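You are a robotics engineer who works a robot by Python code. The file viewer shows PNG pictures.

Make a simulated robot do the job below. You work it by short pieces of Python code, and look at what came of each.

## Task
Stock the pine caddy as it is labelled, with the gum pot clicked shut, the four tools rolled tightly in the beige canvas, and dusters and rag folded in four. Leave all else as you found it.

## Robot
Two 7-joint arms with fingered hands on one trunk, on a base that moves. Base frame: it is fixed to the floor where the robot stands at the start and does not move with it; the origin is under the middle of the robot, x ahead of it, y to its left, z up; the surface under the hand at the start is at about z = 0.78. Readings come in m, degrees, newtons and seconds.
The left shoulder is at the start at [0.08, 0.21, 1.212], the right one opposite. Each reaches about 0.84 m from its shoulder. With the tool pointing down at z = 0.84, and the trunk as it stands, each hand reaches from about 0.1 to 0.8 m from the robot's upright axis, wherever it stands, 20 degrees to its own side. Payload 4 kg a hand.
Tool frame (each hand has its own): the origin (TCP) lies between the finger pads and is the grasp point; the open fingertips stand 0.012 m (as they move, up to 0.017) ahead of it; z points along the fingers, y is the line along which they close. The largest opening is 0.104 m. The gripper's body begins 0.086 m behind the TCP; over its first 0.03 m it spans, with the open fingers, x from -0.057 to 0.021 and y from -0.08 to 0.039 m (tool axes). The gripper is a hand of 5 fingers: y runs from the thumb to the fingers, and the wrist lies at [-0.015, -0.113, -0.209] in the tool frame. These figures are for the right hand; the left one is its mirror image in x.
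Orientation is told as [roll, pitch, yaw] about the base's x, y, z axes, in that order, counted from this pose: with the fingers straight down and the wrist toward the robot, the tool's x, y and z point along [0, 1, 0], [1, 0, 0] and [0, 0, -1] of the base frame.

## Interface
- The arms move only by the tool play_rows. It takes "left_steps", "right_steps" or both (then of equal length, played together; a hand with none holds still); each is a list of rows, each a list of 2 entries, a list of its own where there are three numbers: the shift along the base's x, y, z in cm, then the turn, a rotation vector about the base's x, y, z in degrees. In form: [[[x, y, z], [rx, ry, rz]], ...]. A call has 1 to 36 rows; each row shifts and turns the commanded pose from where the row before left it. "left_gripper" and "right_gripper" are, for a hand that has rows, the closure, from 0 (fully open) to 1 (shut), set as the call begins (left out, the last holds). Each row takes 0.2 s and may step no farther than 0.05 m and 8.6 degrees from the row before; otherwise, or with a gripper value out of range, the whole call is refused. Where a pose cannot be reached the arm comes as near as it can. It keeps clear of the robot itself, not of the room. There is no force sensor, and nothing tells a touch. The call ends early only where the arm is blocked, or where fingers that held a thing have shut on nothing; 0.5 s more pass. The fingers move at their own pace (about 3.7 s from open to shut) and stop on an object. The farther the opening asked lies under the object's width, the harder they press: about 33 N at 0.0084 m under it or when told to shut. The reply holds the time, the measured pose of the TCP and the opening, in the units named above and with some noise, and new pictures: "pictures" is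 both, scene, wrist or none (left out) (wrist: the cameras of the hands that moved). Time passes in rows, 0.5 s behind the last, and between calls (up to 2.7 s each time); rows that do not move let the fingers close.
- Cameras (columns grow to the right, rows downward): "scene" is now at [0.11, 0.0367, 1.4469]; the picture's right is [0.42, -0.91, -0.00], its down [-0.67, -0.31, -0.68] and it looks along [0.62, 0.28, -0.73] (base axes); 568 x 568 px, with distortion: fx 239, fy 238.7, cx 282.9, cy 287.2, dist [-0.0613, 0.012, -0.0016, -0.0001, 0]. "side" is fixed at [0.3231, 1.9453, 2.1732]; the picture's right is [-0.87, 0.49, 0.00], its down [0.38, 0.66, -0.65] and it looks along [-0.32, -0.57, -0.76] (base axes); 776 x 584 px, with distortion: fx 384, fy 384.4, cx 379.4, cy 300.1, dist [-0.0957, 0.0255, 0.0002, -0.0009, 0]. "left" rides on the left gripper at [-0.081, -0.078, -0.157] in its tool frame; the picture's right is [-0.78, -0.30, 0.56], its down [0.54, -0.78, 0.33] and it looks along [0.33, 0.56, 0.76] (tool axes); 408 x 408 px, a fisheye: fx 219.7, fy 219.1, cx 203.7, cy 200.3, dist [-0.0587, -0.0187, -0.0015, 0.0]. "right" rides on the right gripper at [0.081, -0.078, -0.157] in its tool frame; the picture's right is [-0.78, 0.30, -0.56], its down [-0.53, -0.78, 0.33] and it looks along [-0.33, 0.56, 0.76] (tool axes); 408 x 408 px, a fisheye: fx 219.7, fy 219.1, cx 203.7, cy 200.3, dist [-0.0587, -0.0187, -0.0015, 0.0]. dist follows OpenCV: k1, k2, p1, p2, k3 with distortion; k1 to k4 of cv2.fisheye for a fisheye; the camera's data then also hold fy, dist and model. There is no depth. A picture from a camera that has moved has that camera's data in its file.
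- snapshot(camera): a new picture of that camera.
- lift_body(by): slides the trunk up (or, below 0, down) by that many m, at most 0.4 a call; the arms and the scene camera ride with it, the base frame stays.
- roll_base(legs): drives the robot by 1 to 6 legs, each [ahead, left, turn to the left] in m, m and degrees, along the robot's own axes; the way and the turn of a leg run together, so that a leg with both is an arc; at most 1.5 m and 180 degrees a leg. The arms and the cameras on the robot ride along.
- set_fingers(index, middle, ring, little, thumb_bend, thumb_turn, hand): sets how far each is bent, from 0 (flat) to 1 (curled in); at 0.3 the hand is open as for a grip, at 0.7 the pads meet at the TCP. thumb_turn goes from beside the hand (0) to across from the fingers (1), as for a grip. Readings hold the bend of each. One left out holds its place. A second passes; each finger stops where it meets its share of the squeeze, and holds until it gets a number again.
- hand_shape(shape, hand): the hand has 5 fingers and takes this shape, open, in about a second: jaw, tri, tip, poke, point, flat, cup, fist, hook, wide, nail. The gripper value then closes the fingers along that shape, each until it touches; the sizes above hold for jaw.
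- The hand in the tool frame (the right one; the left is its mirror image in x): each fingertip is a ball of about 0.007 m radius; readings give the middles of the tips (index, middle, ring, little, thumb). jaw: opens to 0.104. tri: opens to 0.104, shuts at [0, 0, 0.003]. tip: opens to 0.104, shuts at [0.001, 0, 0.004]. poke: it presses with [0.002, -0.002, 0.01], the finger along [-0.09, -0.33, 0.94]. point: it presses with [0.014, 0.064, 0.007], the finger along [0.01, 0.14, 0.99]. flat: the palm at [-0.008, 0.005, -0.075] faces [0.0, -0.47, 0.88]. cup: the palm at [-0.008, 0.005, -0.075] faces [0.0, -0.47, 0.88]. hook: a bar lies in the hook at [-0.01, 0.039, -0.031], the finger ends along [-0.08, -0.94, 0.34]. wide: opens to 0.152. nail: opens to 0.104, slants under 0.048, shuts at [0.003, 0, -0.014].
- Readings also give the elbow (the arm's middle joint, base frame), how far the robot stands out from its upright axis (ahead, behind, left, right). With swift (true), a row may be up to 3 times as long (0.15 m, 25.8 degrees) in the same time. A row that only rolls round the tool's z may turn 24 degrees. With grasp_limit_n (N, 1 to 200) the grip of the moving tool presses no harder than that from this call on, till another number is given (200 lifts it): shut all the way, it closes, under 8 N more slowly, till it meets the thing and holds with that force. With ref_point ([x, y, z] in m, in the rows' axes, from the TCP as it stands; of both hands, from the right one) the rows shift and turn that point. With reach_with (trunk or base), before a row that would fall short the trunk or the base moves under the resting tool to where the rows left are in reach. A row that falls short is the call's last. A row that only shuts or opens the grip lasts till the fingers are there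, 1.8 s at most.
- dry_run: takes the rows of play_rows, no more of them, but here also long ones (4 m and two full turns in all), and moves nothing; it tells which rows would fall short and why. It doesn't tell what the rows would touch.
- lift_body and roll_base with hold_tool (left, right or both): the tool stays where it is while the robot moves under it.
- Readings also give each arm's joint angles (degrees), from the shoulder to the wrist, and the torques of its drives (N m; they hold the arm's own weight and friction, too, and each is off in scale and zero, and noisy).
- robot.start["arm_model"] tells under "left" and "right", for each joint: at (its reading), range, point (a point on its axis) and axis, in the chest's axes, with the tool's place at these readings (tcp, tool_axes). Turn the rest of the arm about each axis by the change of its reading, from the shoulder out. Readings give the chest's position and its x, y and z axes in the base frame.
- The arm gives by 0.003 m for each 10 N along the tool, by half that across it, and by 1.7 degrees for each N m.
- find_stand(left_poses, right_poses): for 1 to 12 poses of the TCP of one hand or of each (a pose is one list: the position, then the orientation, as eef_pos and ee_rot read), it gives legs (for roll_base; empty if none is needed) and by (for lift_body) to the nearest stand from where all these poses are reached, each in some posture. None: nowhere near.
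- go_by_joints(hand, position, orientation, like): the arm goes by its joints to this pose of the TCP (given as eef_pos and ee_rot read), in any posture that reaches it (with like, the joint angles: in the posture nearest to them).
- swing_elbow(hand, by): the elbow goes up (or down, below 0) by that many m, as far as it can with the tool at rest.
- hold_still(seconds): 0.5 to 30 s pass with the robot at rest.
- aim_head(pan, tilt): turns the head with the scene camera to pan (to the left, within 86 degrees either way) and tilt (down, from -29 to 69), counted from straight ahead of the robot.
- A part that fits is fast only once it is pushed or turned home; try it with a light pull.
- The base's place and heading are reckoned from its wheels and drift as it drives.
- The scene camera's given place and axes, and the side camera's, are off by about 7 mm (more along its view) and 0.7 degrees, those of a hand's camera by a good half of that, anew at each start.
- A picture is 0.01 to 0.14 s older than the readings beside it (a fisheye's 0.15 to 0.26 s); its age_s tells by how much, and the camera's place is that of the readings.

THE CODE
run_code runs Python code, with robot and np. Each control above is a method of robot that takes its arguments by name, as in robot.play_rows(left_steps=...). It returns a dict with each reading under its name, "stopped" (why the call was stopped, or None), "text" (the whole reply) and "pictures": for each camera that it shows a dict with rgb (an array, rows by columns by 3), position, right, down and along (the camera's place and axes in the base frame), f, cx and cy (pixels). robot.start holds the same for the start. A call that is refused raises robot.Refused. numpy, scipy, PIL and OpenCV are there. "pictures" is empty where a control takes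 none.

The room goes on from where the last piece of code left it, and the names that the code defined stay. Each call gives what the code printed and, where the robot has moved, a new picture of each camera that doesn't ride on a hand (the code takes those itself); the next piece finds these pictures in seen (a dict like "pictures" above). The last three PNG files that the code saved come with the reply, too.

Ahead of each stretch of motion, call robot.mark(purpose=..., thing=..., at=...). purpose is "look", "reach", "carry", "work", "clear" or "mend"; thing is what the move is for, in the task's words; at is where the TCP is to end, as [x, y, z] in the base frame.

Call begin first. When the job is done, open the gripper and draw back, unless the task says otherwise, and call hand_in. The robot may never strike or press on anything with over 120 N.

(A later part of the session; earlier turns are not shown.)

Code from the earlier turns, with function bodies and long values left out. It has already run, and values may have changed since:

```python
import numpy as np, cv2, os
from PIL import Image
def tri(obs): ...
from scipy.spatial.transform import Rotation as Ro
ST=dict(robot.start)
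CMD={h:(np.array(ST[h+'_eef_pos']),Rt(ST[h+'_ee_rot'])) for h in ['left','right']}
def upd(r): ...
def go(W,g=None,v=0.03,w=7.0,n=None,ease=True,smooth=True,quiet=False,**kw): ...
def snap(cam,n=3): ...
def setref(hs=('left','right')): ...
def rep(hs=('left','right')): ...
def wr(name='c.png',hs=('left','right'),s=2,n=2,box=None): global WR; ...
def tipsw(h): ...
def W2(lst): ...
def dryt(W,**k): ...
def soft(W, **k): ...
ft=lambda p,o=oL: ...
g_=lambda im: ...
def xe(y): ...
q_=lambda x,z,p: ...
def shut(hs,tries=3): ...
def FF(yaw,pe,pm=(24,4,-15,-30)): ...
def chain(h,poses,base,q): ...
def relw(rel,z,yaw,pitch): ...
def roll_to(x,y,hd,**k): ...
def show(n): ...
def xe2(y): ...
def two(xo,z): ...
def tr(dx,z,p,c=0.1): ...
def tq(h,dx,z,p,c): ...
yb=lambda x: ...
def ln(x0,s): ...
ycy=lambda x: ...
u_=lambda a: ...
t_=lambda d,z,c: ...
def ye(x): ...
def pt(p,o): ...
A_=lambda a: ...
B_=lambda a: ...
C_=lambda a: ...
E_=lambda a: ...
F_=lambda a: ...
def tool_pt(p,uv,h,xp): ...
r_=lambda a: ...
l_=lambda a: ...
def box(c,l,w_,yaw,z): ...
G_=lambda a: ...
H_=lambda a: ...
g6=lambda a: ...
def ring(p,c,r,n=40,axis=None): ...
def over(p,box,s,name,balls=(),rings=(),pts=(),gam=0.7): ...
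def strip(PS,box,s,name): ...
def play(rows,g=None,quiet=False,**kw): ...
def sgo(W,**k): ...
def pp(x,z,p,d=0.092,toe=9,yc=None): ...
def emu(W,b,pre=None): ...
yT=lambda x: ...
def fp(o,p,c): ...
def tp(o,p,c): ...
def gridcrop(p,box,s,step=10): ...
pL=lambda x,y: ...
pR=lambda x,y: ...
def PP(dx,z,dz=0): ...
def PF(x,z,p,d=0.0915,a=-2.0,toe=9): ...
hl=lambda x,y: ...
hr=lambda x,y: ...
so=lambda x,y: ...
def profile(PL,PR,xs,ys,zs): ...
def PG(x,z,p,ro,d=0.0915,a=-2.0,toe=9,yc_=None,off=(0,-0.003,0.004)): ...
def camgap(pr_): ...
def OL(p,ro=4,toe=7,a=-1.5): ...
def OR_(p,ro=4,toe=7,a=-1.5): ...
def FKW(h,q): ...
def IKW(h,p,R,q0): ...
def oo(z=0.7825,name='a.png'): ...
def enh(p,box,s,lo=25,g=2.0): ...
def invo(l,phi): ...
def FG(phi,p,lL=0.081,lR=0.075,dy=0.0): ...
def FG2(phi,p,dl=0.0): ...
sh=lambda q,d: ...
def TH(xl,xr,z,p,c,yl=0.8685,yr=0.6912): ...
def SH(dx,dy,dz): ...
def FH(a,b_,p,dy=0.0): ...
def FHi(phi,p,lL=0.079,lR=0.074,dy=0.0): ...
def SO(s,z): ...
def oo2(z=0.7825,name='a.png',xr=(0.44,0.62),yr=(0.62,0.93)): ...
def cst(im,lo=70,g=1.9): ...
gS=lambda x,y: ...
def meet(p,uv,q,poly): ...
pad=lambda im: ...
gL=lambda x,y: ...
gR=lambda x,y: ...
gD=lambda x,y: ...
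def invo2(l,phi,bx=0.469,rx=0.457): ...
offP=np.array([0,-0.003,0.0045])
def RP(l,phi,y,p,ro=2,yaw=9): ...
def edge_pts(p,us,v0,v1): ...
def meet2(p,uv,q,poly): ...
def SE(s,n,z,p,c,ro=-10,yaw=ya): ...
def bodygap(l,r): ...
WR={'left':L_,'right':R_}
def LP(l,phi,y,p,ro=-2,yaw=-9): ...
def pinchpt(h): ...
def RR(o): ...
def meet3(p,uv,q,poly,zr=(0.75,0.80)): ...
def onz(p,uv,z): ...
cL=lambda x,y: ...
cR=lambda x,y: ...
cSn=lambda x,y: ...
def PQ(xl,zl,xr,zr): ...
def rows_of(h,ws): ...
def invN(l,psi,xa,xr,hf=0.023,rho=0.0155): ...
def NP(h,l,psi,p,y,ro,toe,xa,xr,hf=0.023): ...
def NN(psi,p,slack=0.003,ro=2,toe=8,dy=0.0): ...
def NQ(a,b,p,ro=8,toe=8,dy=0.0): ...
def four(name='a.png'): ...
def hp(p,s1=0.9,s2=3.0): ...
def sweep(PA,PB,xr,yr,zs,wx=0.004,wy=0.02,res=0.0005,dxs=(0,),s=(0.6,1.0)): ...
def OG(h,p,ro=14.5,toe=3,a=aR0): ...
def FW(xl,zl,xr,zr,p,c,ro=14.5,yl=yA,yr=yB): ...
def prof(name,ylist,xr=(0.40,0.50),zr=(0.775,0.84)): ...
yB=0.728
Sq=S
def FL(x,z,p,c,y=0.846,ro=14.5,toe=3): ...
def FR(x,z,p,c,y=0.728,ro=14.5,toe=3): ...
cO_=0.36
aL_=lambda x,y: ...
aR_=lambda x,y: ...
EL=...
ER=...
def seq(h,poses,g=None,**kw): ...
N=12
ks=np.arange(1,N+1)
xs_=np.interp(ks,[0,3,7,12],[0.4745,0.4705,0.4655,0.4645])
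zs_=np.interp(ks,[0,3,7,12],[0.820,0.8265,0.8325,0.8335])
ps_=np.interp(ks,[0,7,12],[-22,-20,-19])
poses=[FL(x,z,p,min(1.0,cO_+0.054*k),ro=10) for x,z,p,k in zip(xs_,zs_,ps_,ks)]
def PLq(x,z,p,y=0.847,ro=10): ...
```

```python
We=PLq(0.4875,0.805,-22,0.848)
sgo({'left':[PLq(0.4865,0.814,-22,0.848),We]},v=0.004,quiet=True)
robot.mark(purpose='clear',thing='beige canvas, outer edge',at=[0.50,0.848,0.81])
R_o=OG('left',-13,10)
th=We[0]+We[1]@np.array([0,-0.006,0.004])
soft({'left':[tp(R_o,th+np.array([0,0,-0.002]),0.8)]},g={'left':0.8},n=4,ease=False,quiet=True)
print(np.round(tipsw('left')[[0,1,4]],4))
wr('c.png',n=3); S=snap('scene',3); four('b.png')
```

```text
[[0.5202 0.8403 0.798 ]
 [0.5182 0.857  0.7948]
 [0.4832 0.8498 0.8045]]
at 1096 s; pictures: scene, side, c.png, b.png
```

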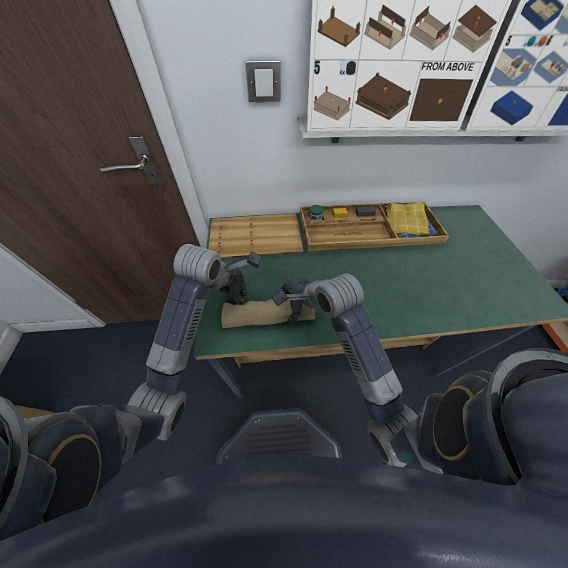

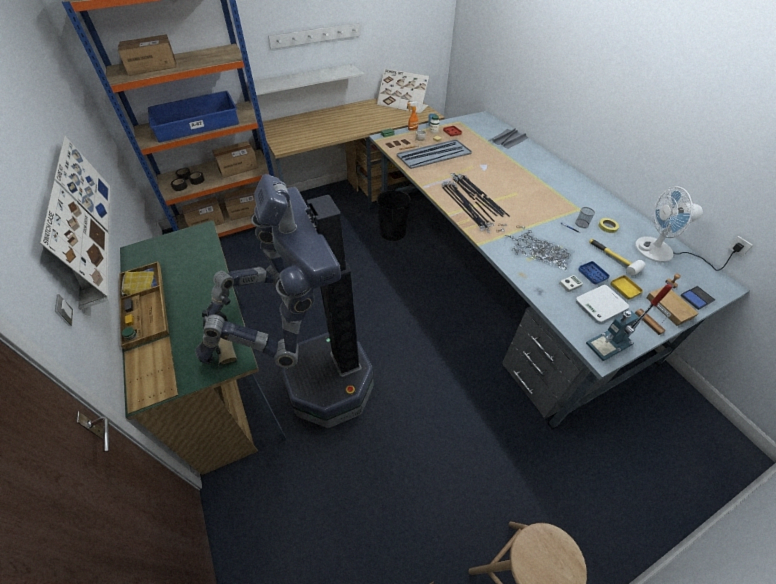

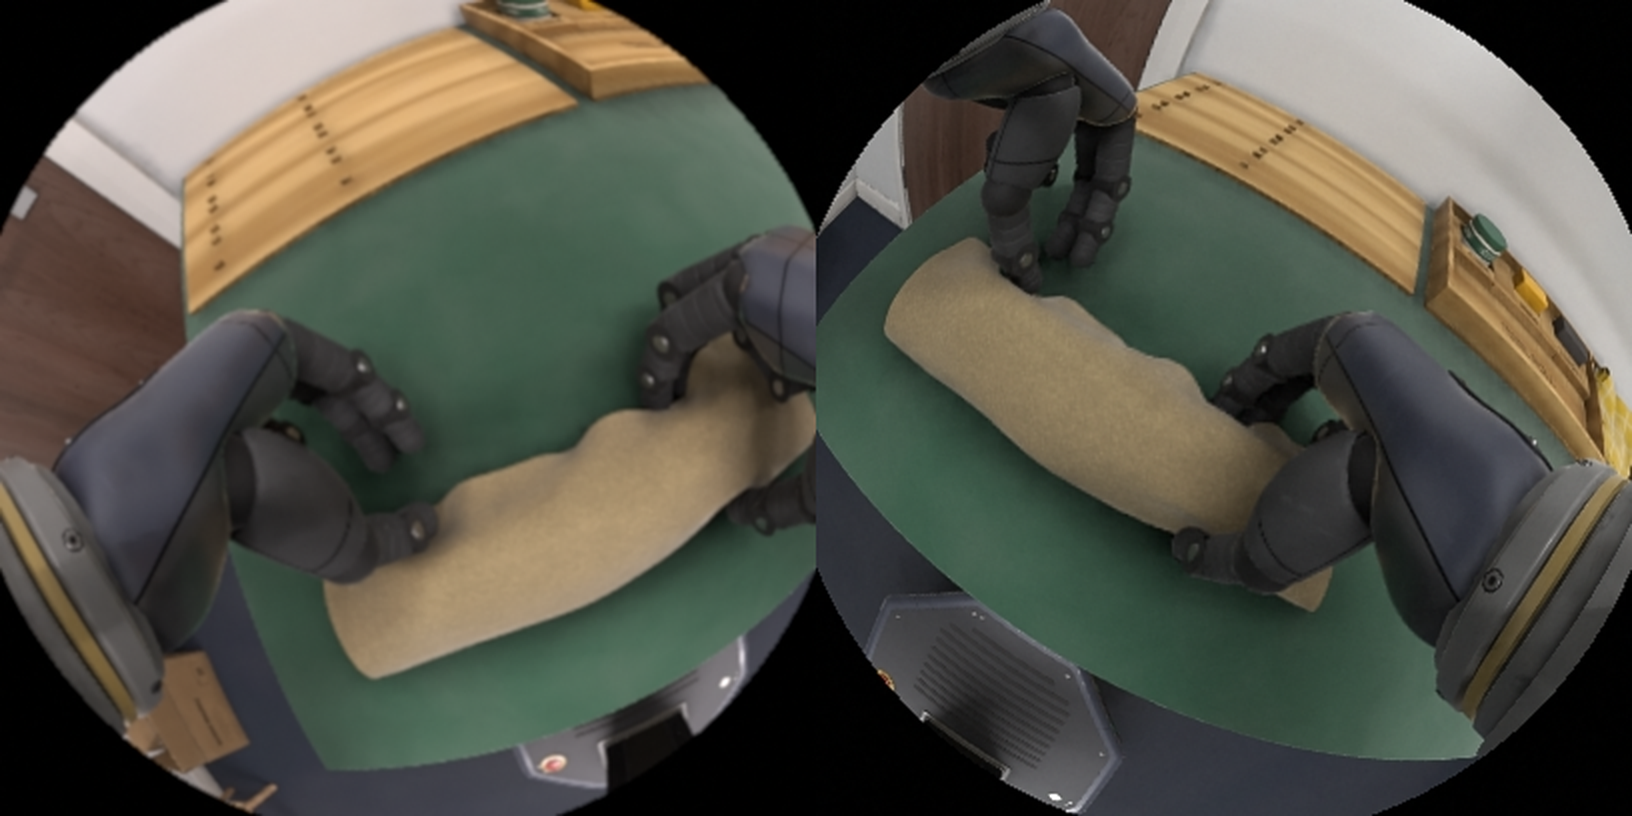

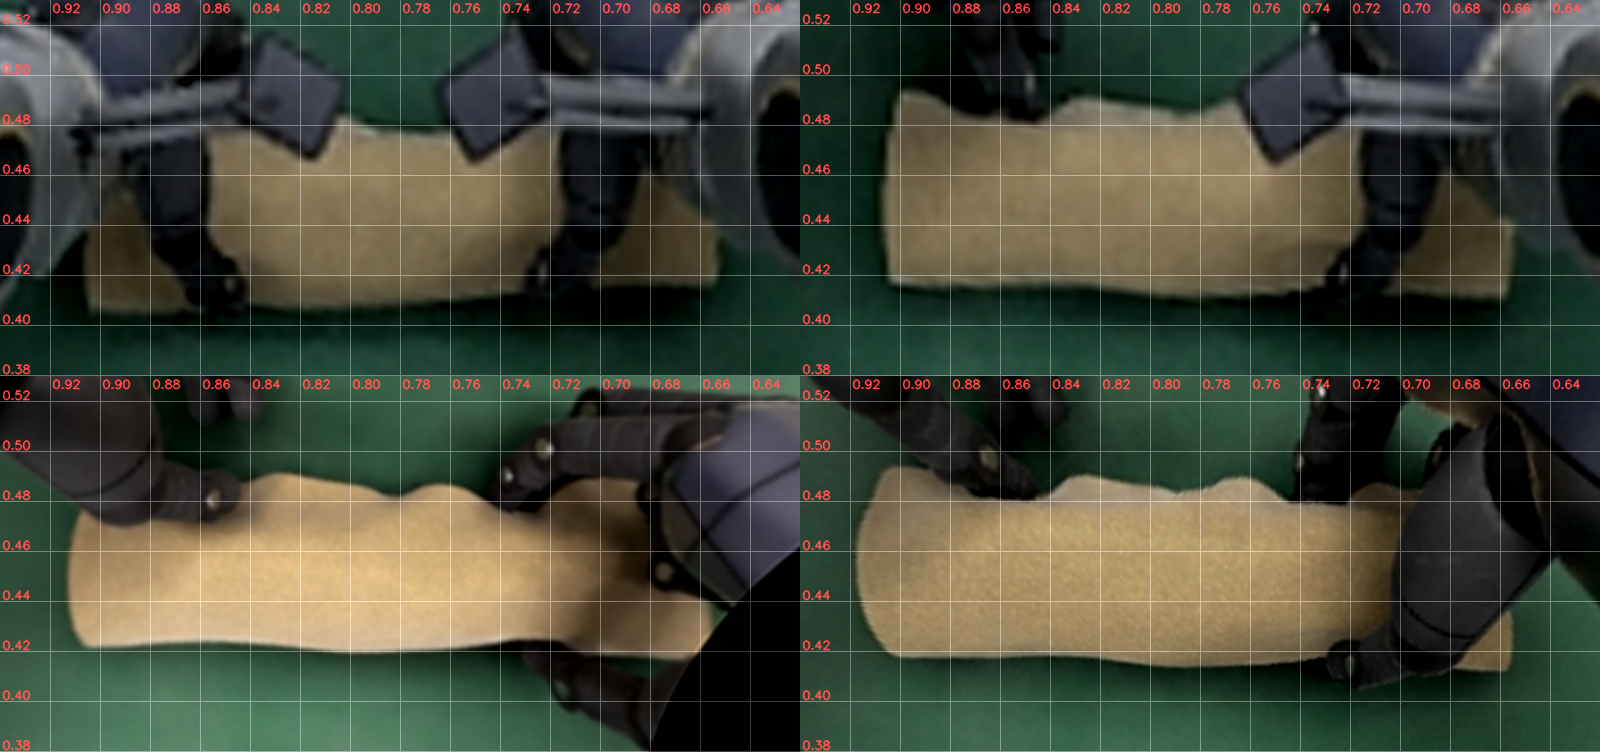

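```python
cG=0.30
robot.mark(purpose='reach',thing='tool roll',at=[0.448,0.8475,0.797])
sgo({'left':[tp(OG('left',-12,11),(0.4885,0.8495,0.815),0.8),tp(OG('left',-10,12),(0.484,0.849,0.840),0.8)]},v=0.01,quiet=True,ease=False)
sgo({'left':[FL(0.50,0.838,-7,0.55,ro=13),FL(0.480,0.833,-2.5,cG)]},g={'left':cG},n=10,quiet=True)
sgo({'left':[FL(0.4805,0.820,-2.5,cG),FL(0.4835,0.808,-2.5,cG),FL(0.4845,0.798,-2.5,cG),FL(0.484,0.7915,-2.5,cG)]},v=0.005,quiet=True)
setref(); print(np.round(tipsw('left')[[0,1,4]],4))
robot.mark(purpose='work',thing='tool roll, held tight',at=[0.45,0.8475,0.797])
go({'left':[FL(0.4825,0.7915,-2.5,0.52)]},g={'left':0.52},n=5,ease=False,quiet=True,grasp_limit_n=10); rep()
for h in ('left','right'): print(np.round(tipsw(h)[[0,1,4]],4))
wr('c.png',n=5); S=snap('scene',3); four('b.png'); prof('a.png',(0.75,0.77,0.79,0.82))
```

```text
[[0.4841 0.8379 0.7948]
 [0.4848 0.8549 0.7893]
 [0.3958 0.8491 0.7973]]
l cmd z 0.7968 err [0.1 0.9 0.9] F [-3.1  0.3  0.6] gap 0.0493 tipz [  3.8   4.1 -62.1 -68.6   2.9] tipy [ 32.   31.5  -6.2  -7.2 -33. ]
r cmd z 0.7970 err [-0.4 -0.2  0.2] F [-0.2 -0.1 -0.1] gap 0.0479 tipz [  4.7   3.9 -55.5 -63.    2.5] tipy [ 29.5  29.3  -6.5  -8.8 -33. ]
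[[0.4822 0.8382 0.7949]
 [0.4817 0.8554 0.7901]
 [0.4173 0.848  0.7963]]
[[0.4797 0.7359 0.7936]
 [0.481  0.7182 0.7899]
 [0.4185 0.7203 0.7961]]
at 1104 s; pictures: scene, side, c.png, b.png, a.png
```

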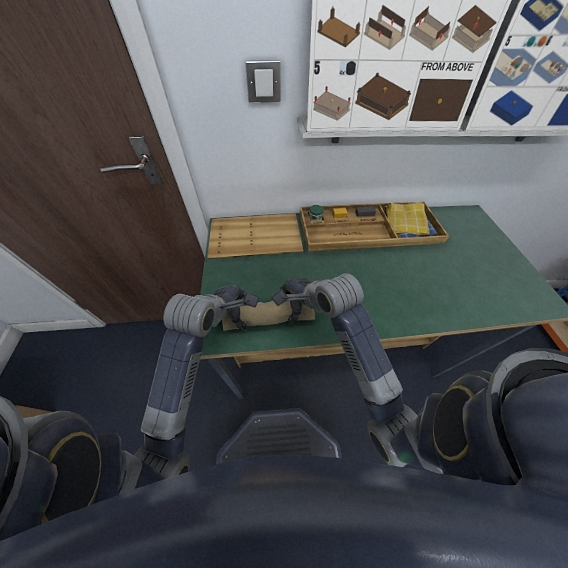

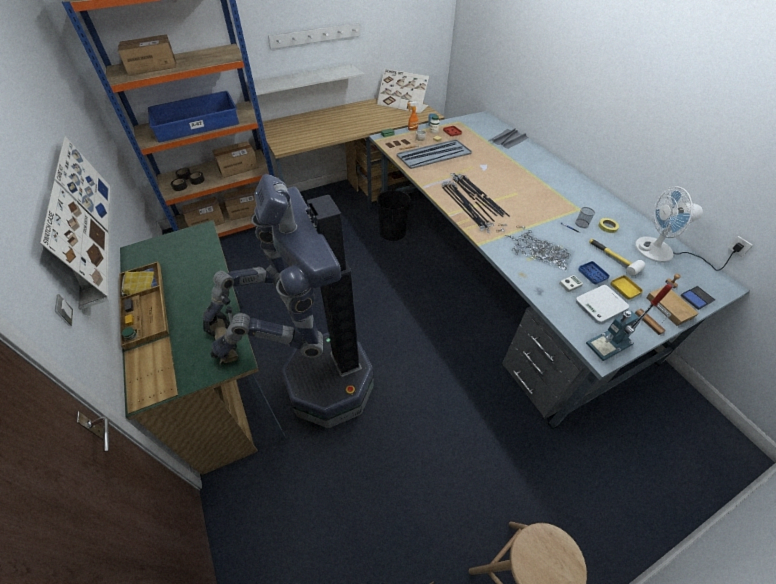

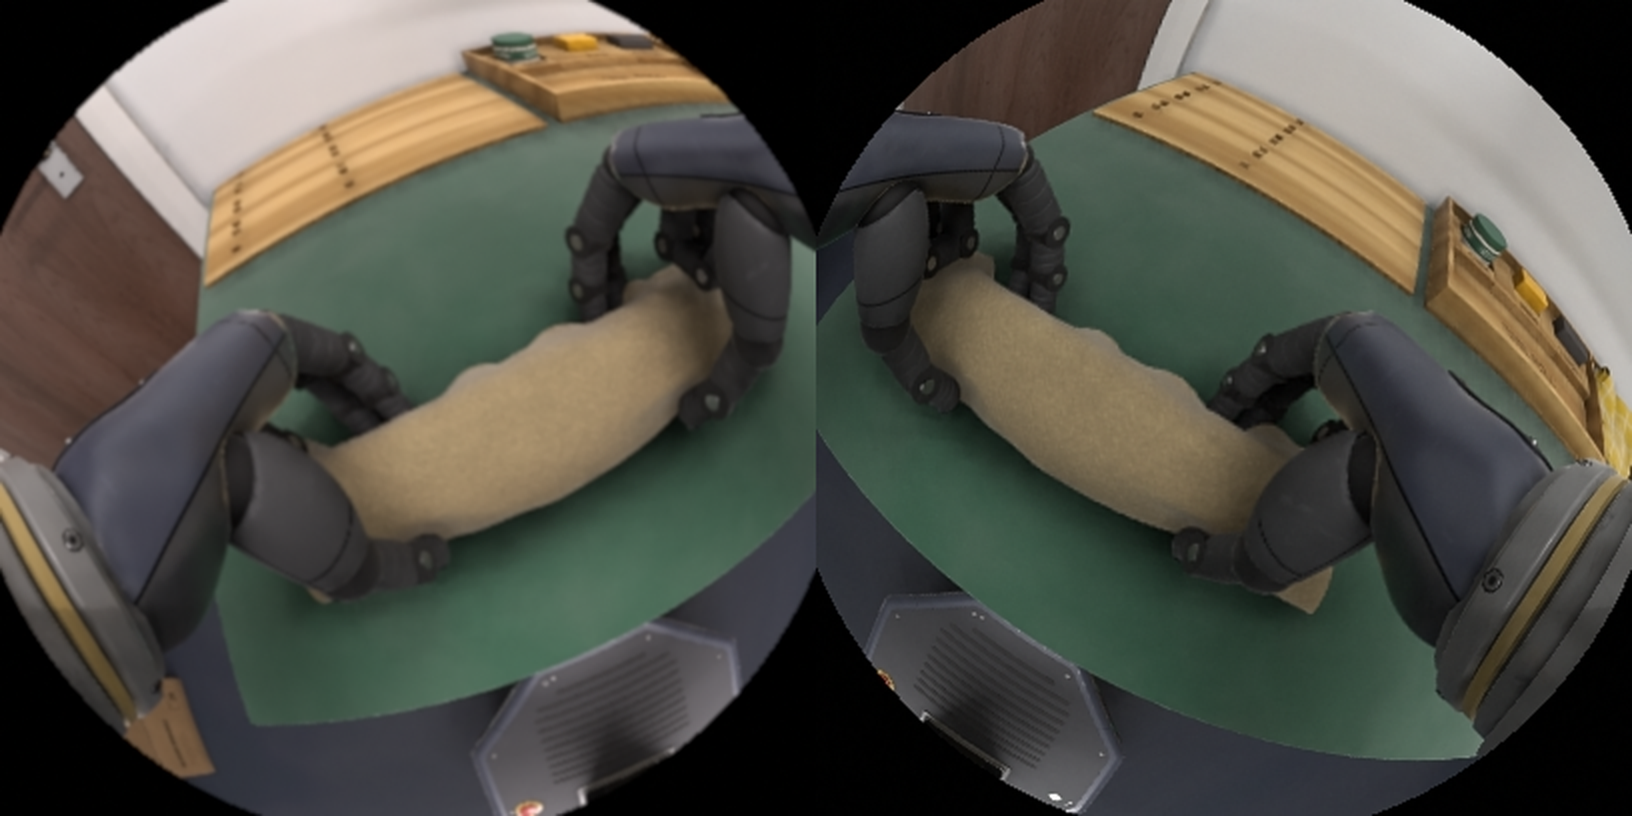

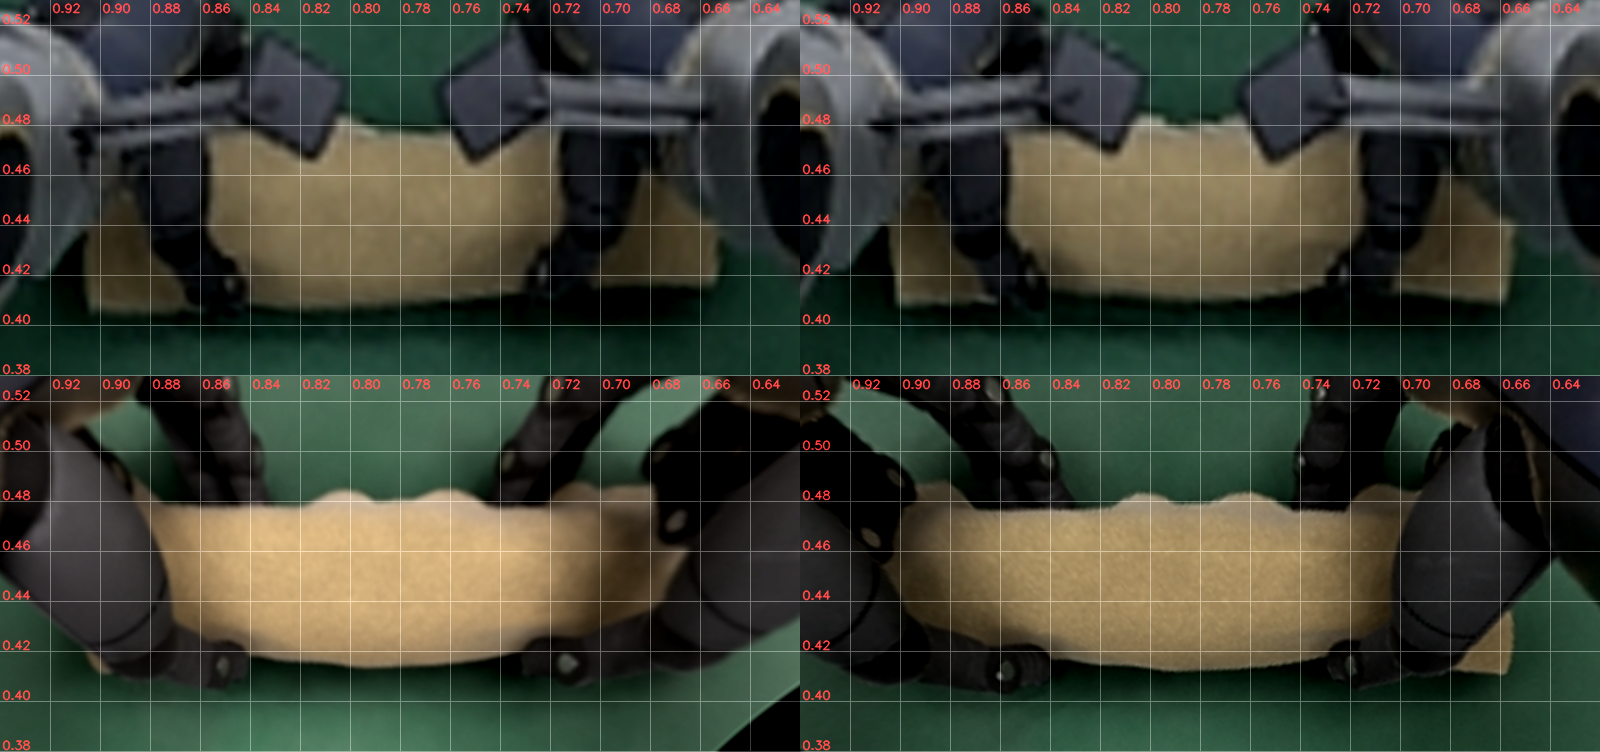

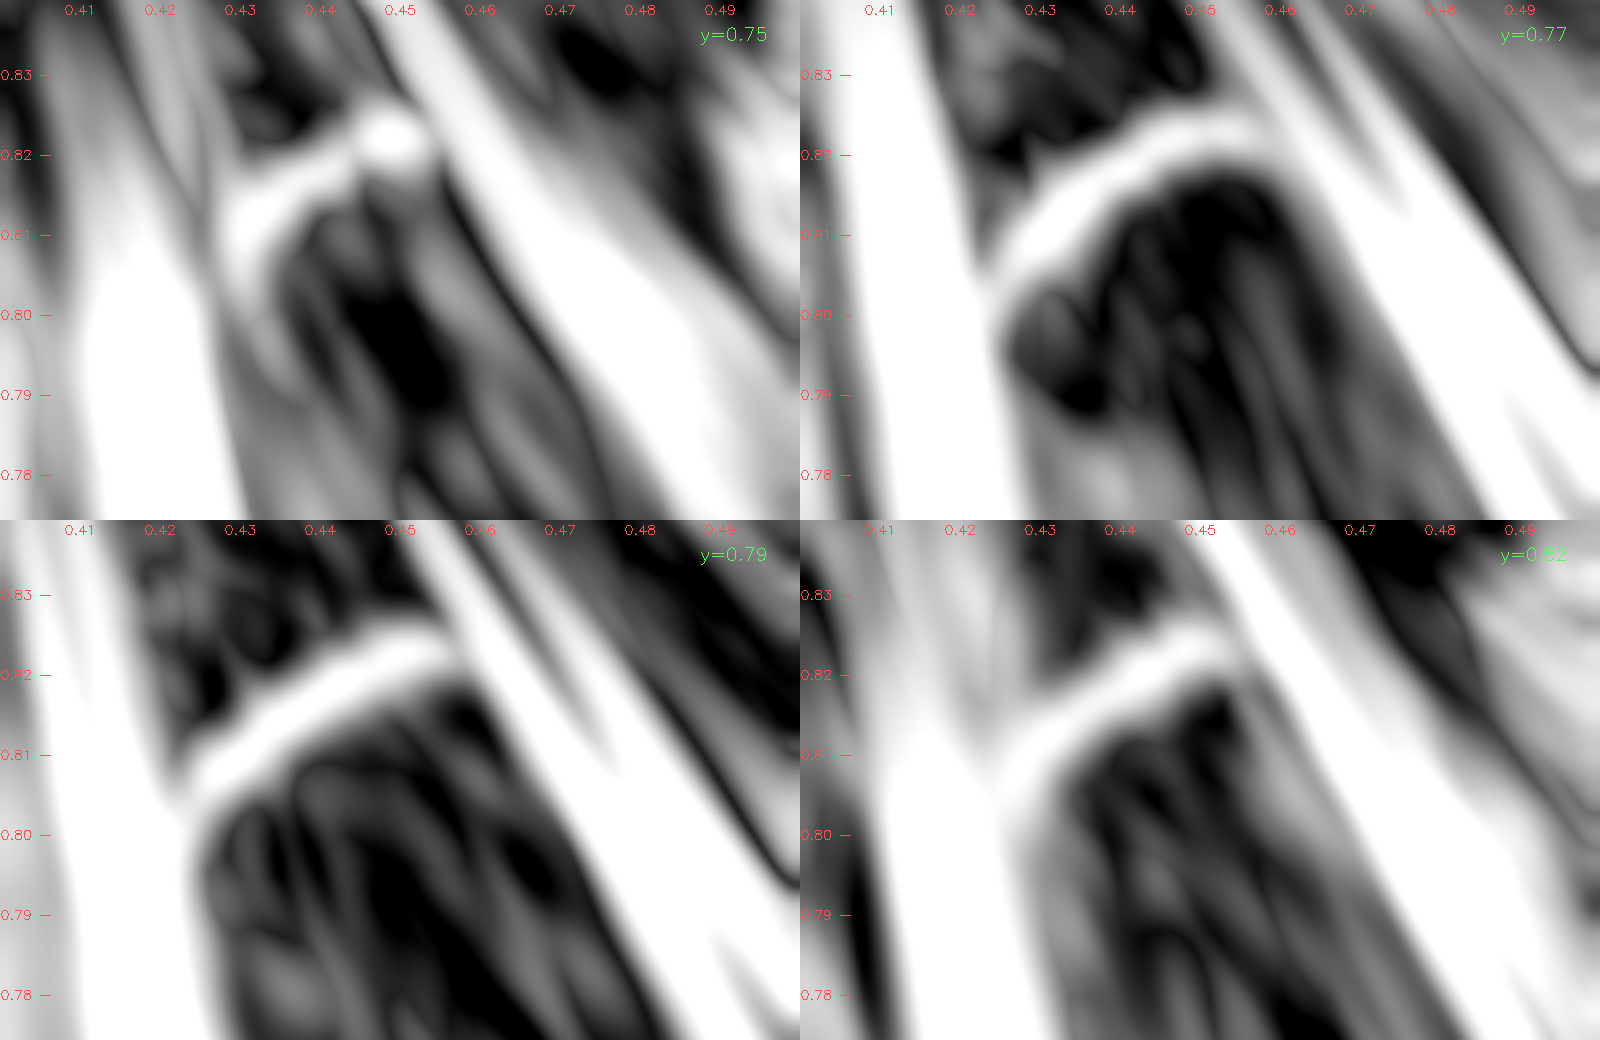

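```python
G0={h:(CMD[h][0].copy(),CMD[h][1].copy()) for h in ('left','right')}
def both(d): return W2([tuple((G0[h][0]+np.array(d),G0[h][1]) for h in ('left','right'))])
setref(); WRg=WR
robot.mark(purpose='carry',thing='tool roll',at=[0.727,0.527,0.803])
soft(both([0,0,0.018]),n=7,quiet=True); rep()
wr('c.png',n=5); Dn=snap('side',3); prof('a.png',(0.75,0.77,0.79,0.82),zr=(0.79,0.855))
strip([Dn],(190,300,270,380),11,'b.png')
```

```text
l cmd z 0.8148 err [-0.1  0.7 -0.3] F [ 0.7  0.  -1.9] gap 0.0479 tipz [  3.8   4.1 -56.5 -61.4   2.9] tipy [ 32.   32.4  -6.7  -8.6 -31.4]
r cmd z 0.8150 err [-0.6  0.1  0.6] F [-0.   0.2 -1.1] gap 0.0439 tipz [  4.2   3.8 -55.5 -63.    3.1] tipy [ 28.   29.1  -6.5  -8.8 -31.3]
at 1106 s; pictures: scene, side, c.png, a.png, b.png
```

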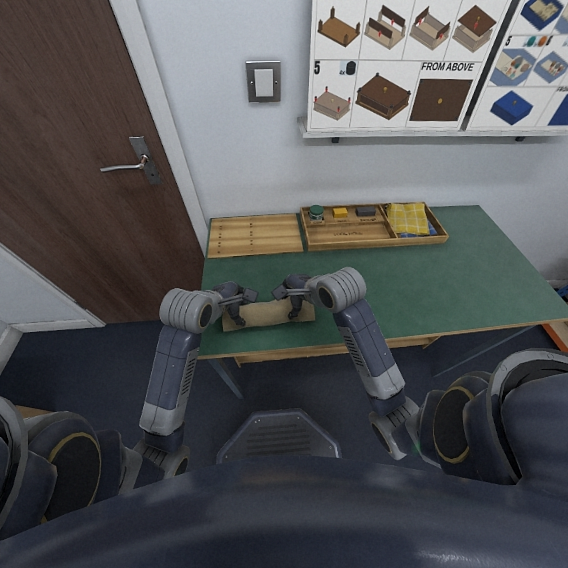

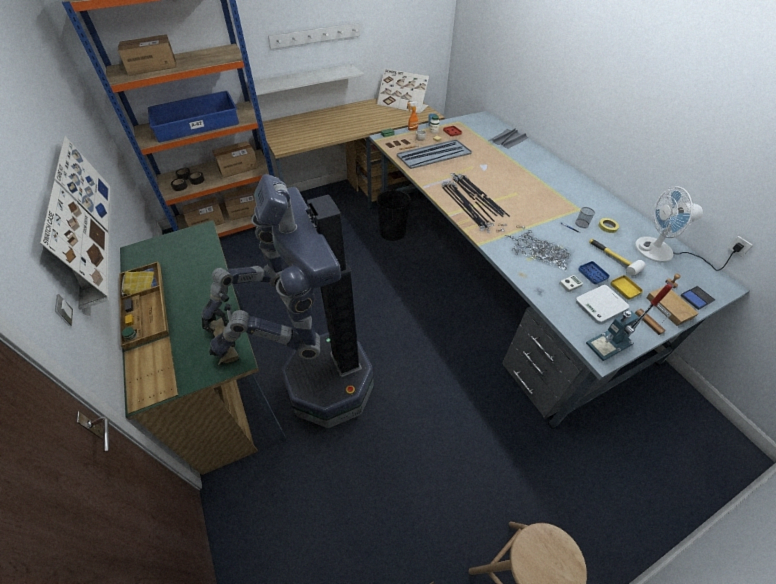

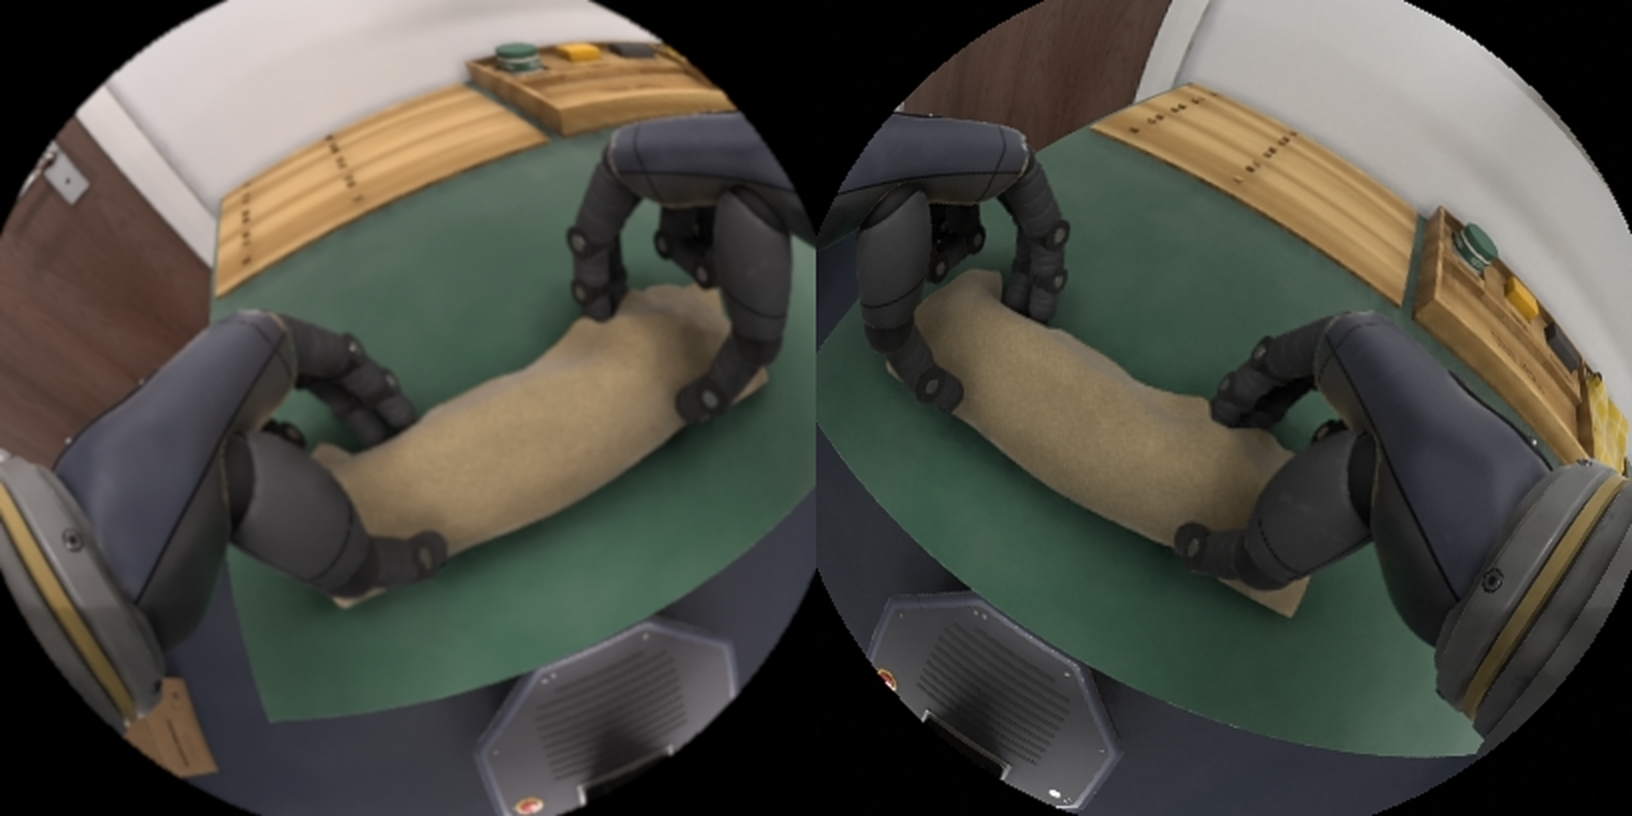

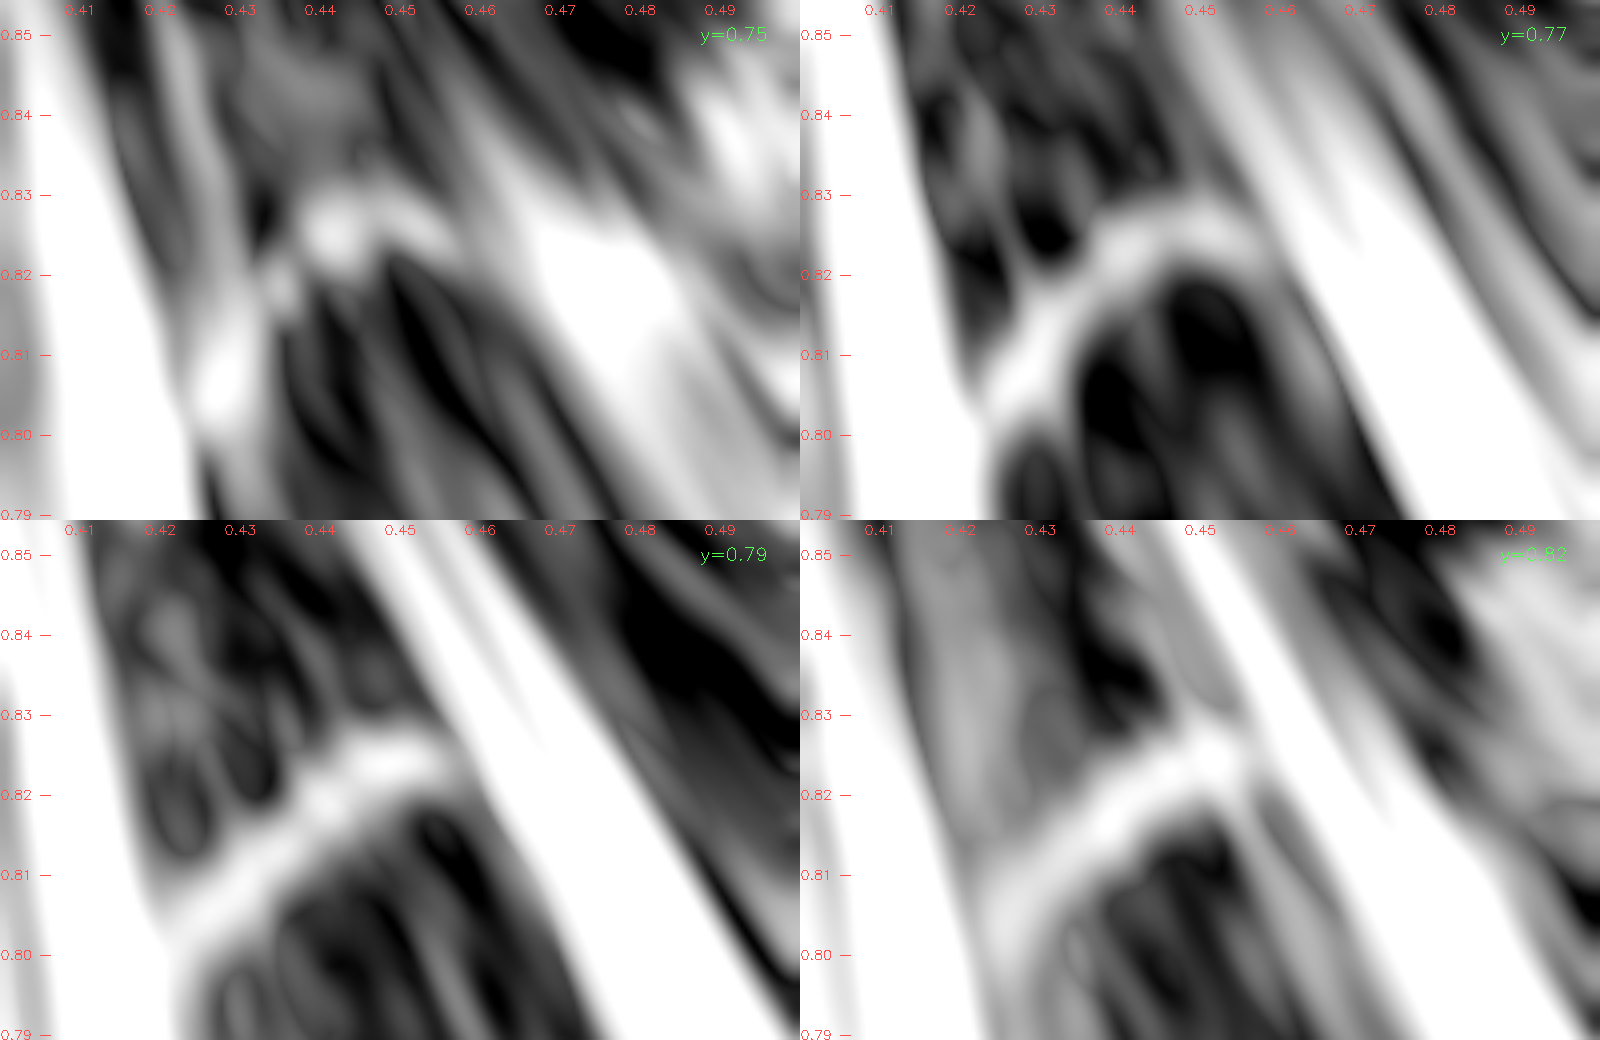

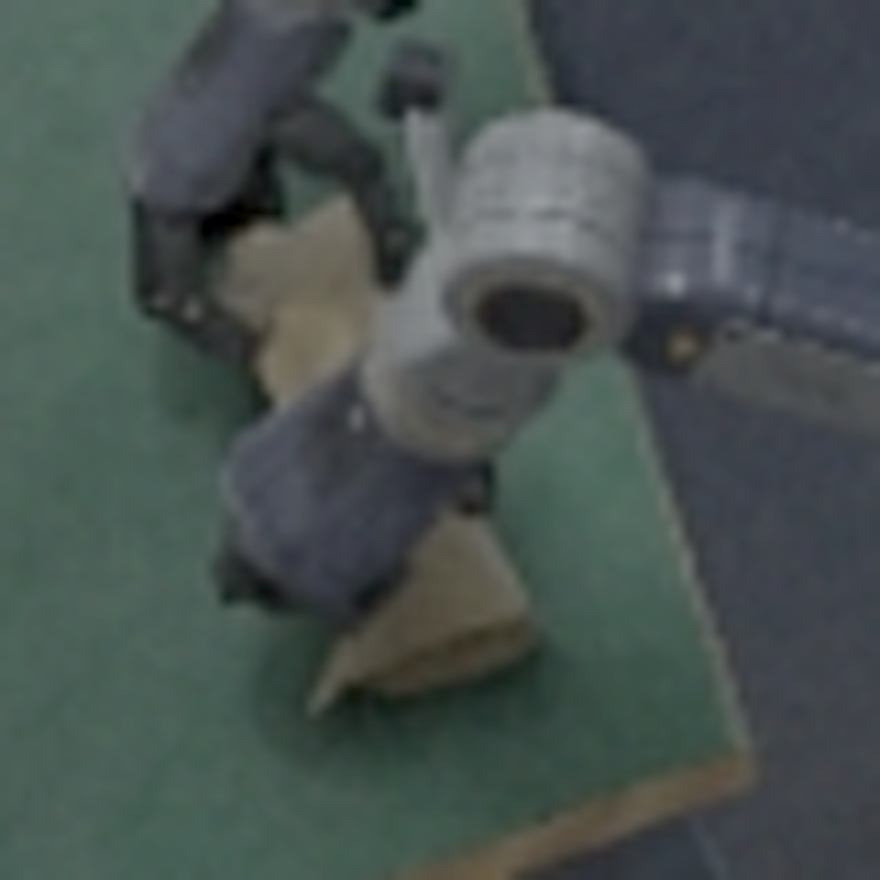

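```python
robot.mark(purpose='mend',thing='tool roll',at=[0.449,0.8475,0.793])
cG=0.38
soft(W2([FW(0.4825,0.811,0.481,0.811,-2,cG,yr=yB)]),g={'left':cG,'right':cG},n=4,ease=False,quiet=True)
print(ST['left_finger_gap'],ST['right_finger_gap'])
sgo(W2([FW(0.484,0.80,0.483,0.80,1,cG,yr=yB),FW(0.4845,0.794,0.4835,0.794,2.8,cG,yr=yB)]),v=0.005,quiet=True); setref()
go(W2([FW(0.4845,0.7895,0.4835,0.7895,2.8,cG,yr=yB)]),n=3,quiet=True); rep()
for h in ('left','right'): print(np.round(tipsw(h)[[0,1,4]],4))
wr('c.png',n=2)
```

```text
0.0655 0.0634
l cmd z 0.7914 err [0.4 1.1 2.4] F [-0.9  0.7  4.2] gap 0.0655 tipz [  4.4   4.7 -56.5 -61.4   3.2] tipy [ 38.6  37.7  -6.7  -8.6 -41.3]
r cmd z 0.7914 err [-0.3 -0.4  2.5] F [-0.4 -0.6  5. ] gap 0.0634 tipz [  3.7   3.8 -54.7 -61.9   3. ] tipy [ 38.4  39.1  -6.8  -8.3 -39.7]
[[0.4836 0.8379 0.7936]
 [0.483  0.8561 0.7885]
 [0.4039 0.8489 0.7887]]
[[0.481  0.7351 0.794 ]
 [0.4834 0.7192 0.7898]
 [0.4042 0.7197 0.7892]]
at 1110 s; pictures: scene, side, c.png
```

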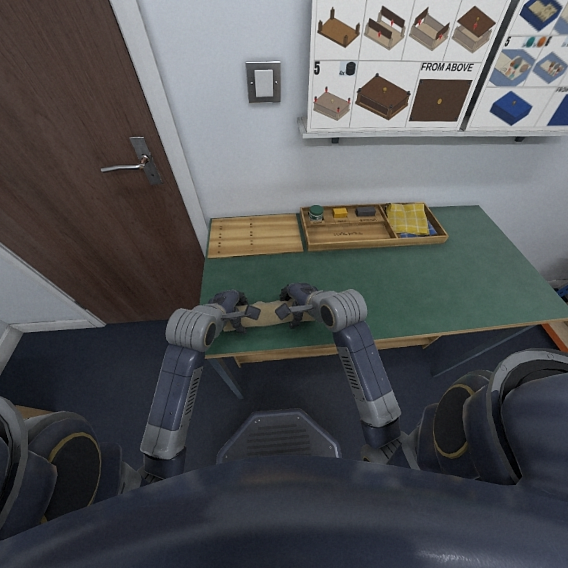

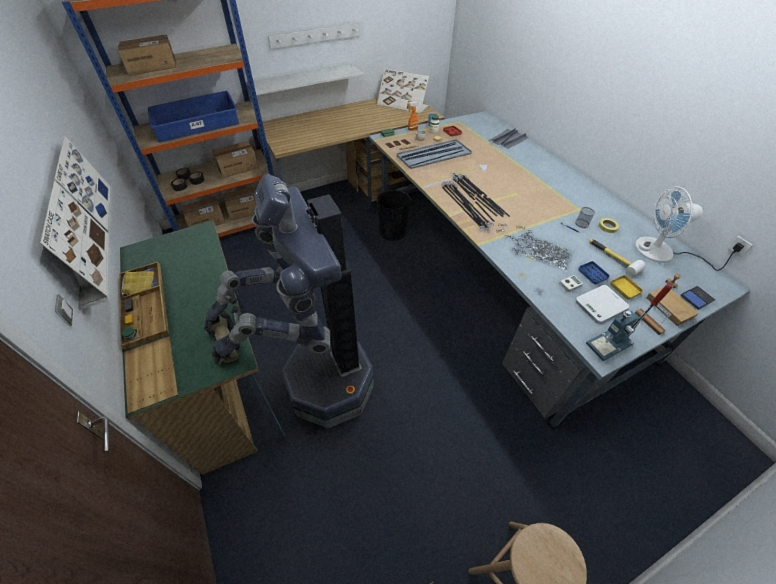

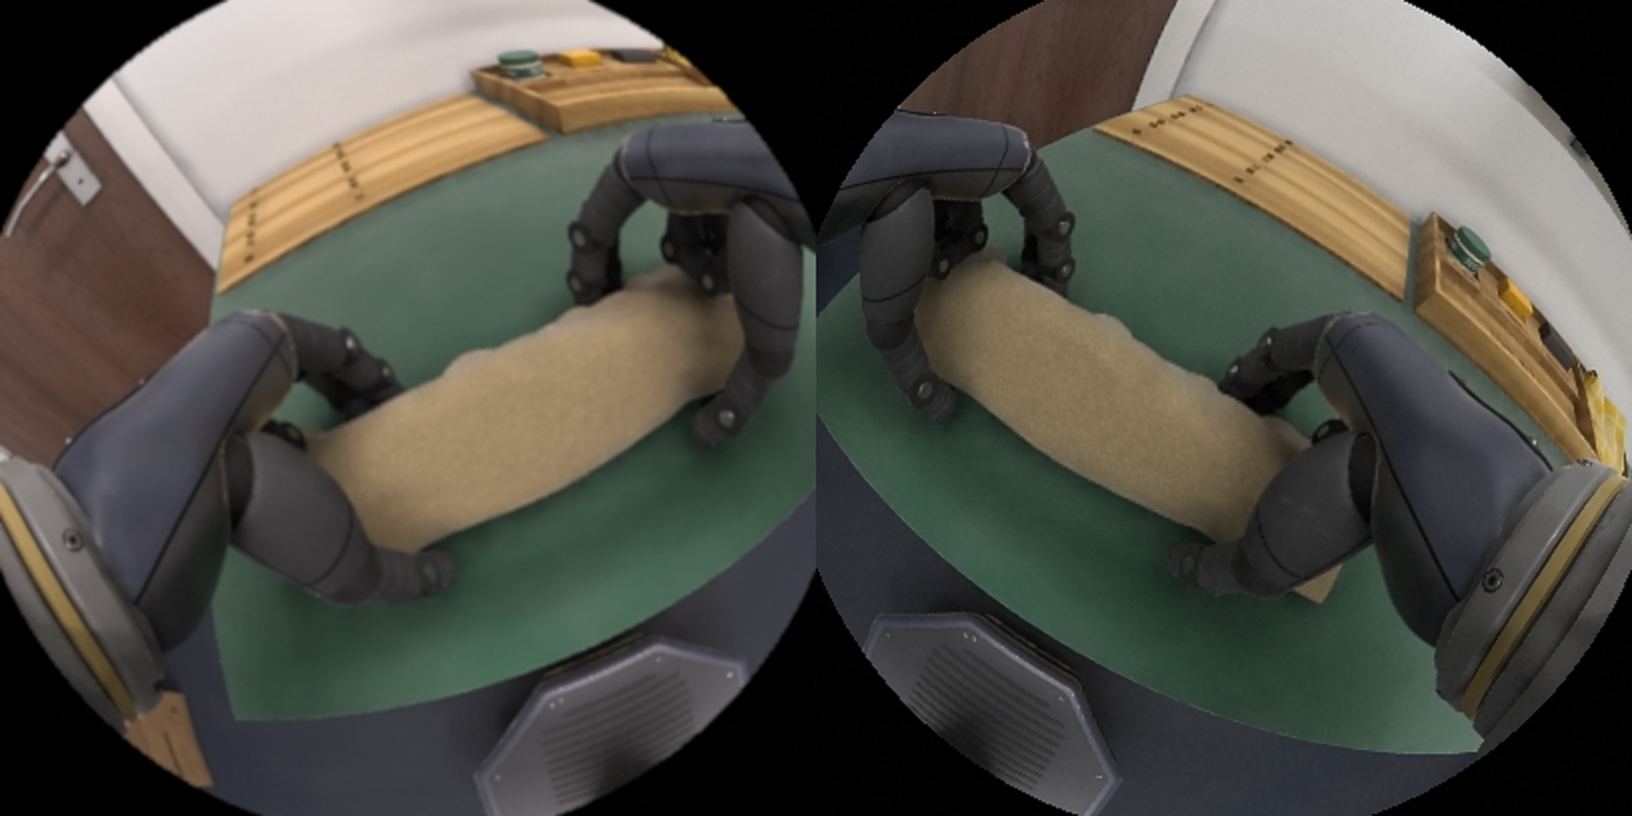

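```python
c2=0.60
soft(W2([FW(0.478,0.7905,0.4775,0.7905,2.8,c2,yr=yB)]),g={'left':c2,'right':c2},n=6,ease=False,quiet=True,grasp_limit_n=10); rep()
for h in ('left','right'): print(np.round(tipsw(h)[[0,1,4]],4))
wr('c.png',n=5); prof('a.png',(0.75,0.77,0.79,0.82),zr=(0.79,0.855))
r=upd(robot.snapshot(camera='side')); print({k:ST[k] for k in ST if 'gap' in k})
```

```text
l cmd z 0.7930 err [-0.4  1.8  0.7] F [ 0.4  1.2 -0.6] gap 0.0472 tipz [  3.5   4.  -64.7 -70.9   3.4] tipy [ 28.9  27.2  -4.1  -6.  -36.3]
r cmd z 0.7930 err [-1.   0.2  0.9] F [-1.6 -0.3  1. ] gap 0.0461 tipz [  4.5   3.8 -66.7 -70.    2.4] tipy [ 31.8  29.8  -5.   -6.  -31.1]
[[0.4781 0.839  0.7939]
 [0.4767 0.8564 0.7888]
 [0.413  0.8474 0.7892]]
[[0.4791 0.7373 0.7932]
 [0.4789 0.7202 0.7894]
 [0.4174 0.7224 0.7903]]
{'left_finger_gap': 0.0472, 'right_finger_gap': 0.0461}
at 1114 s; pictures: scene, side, c.png, a.png
```

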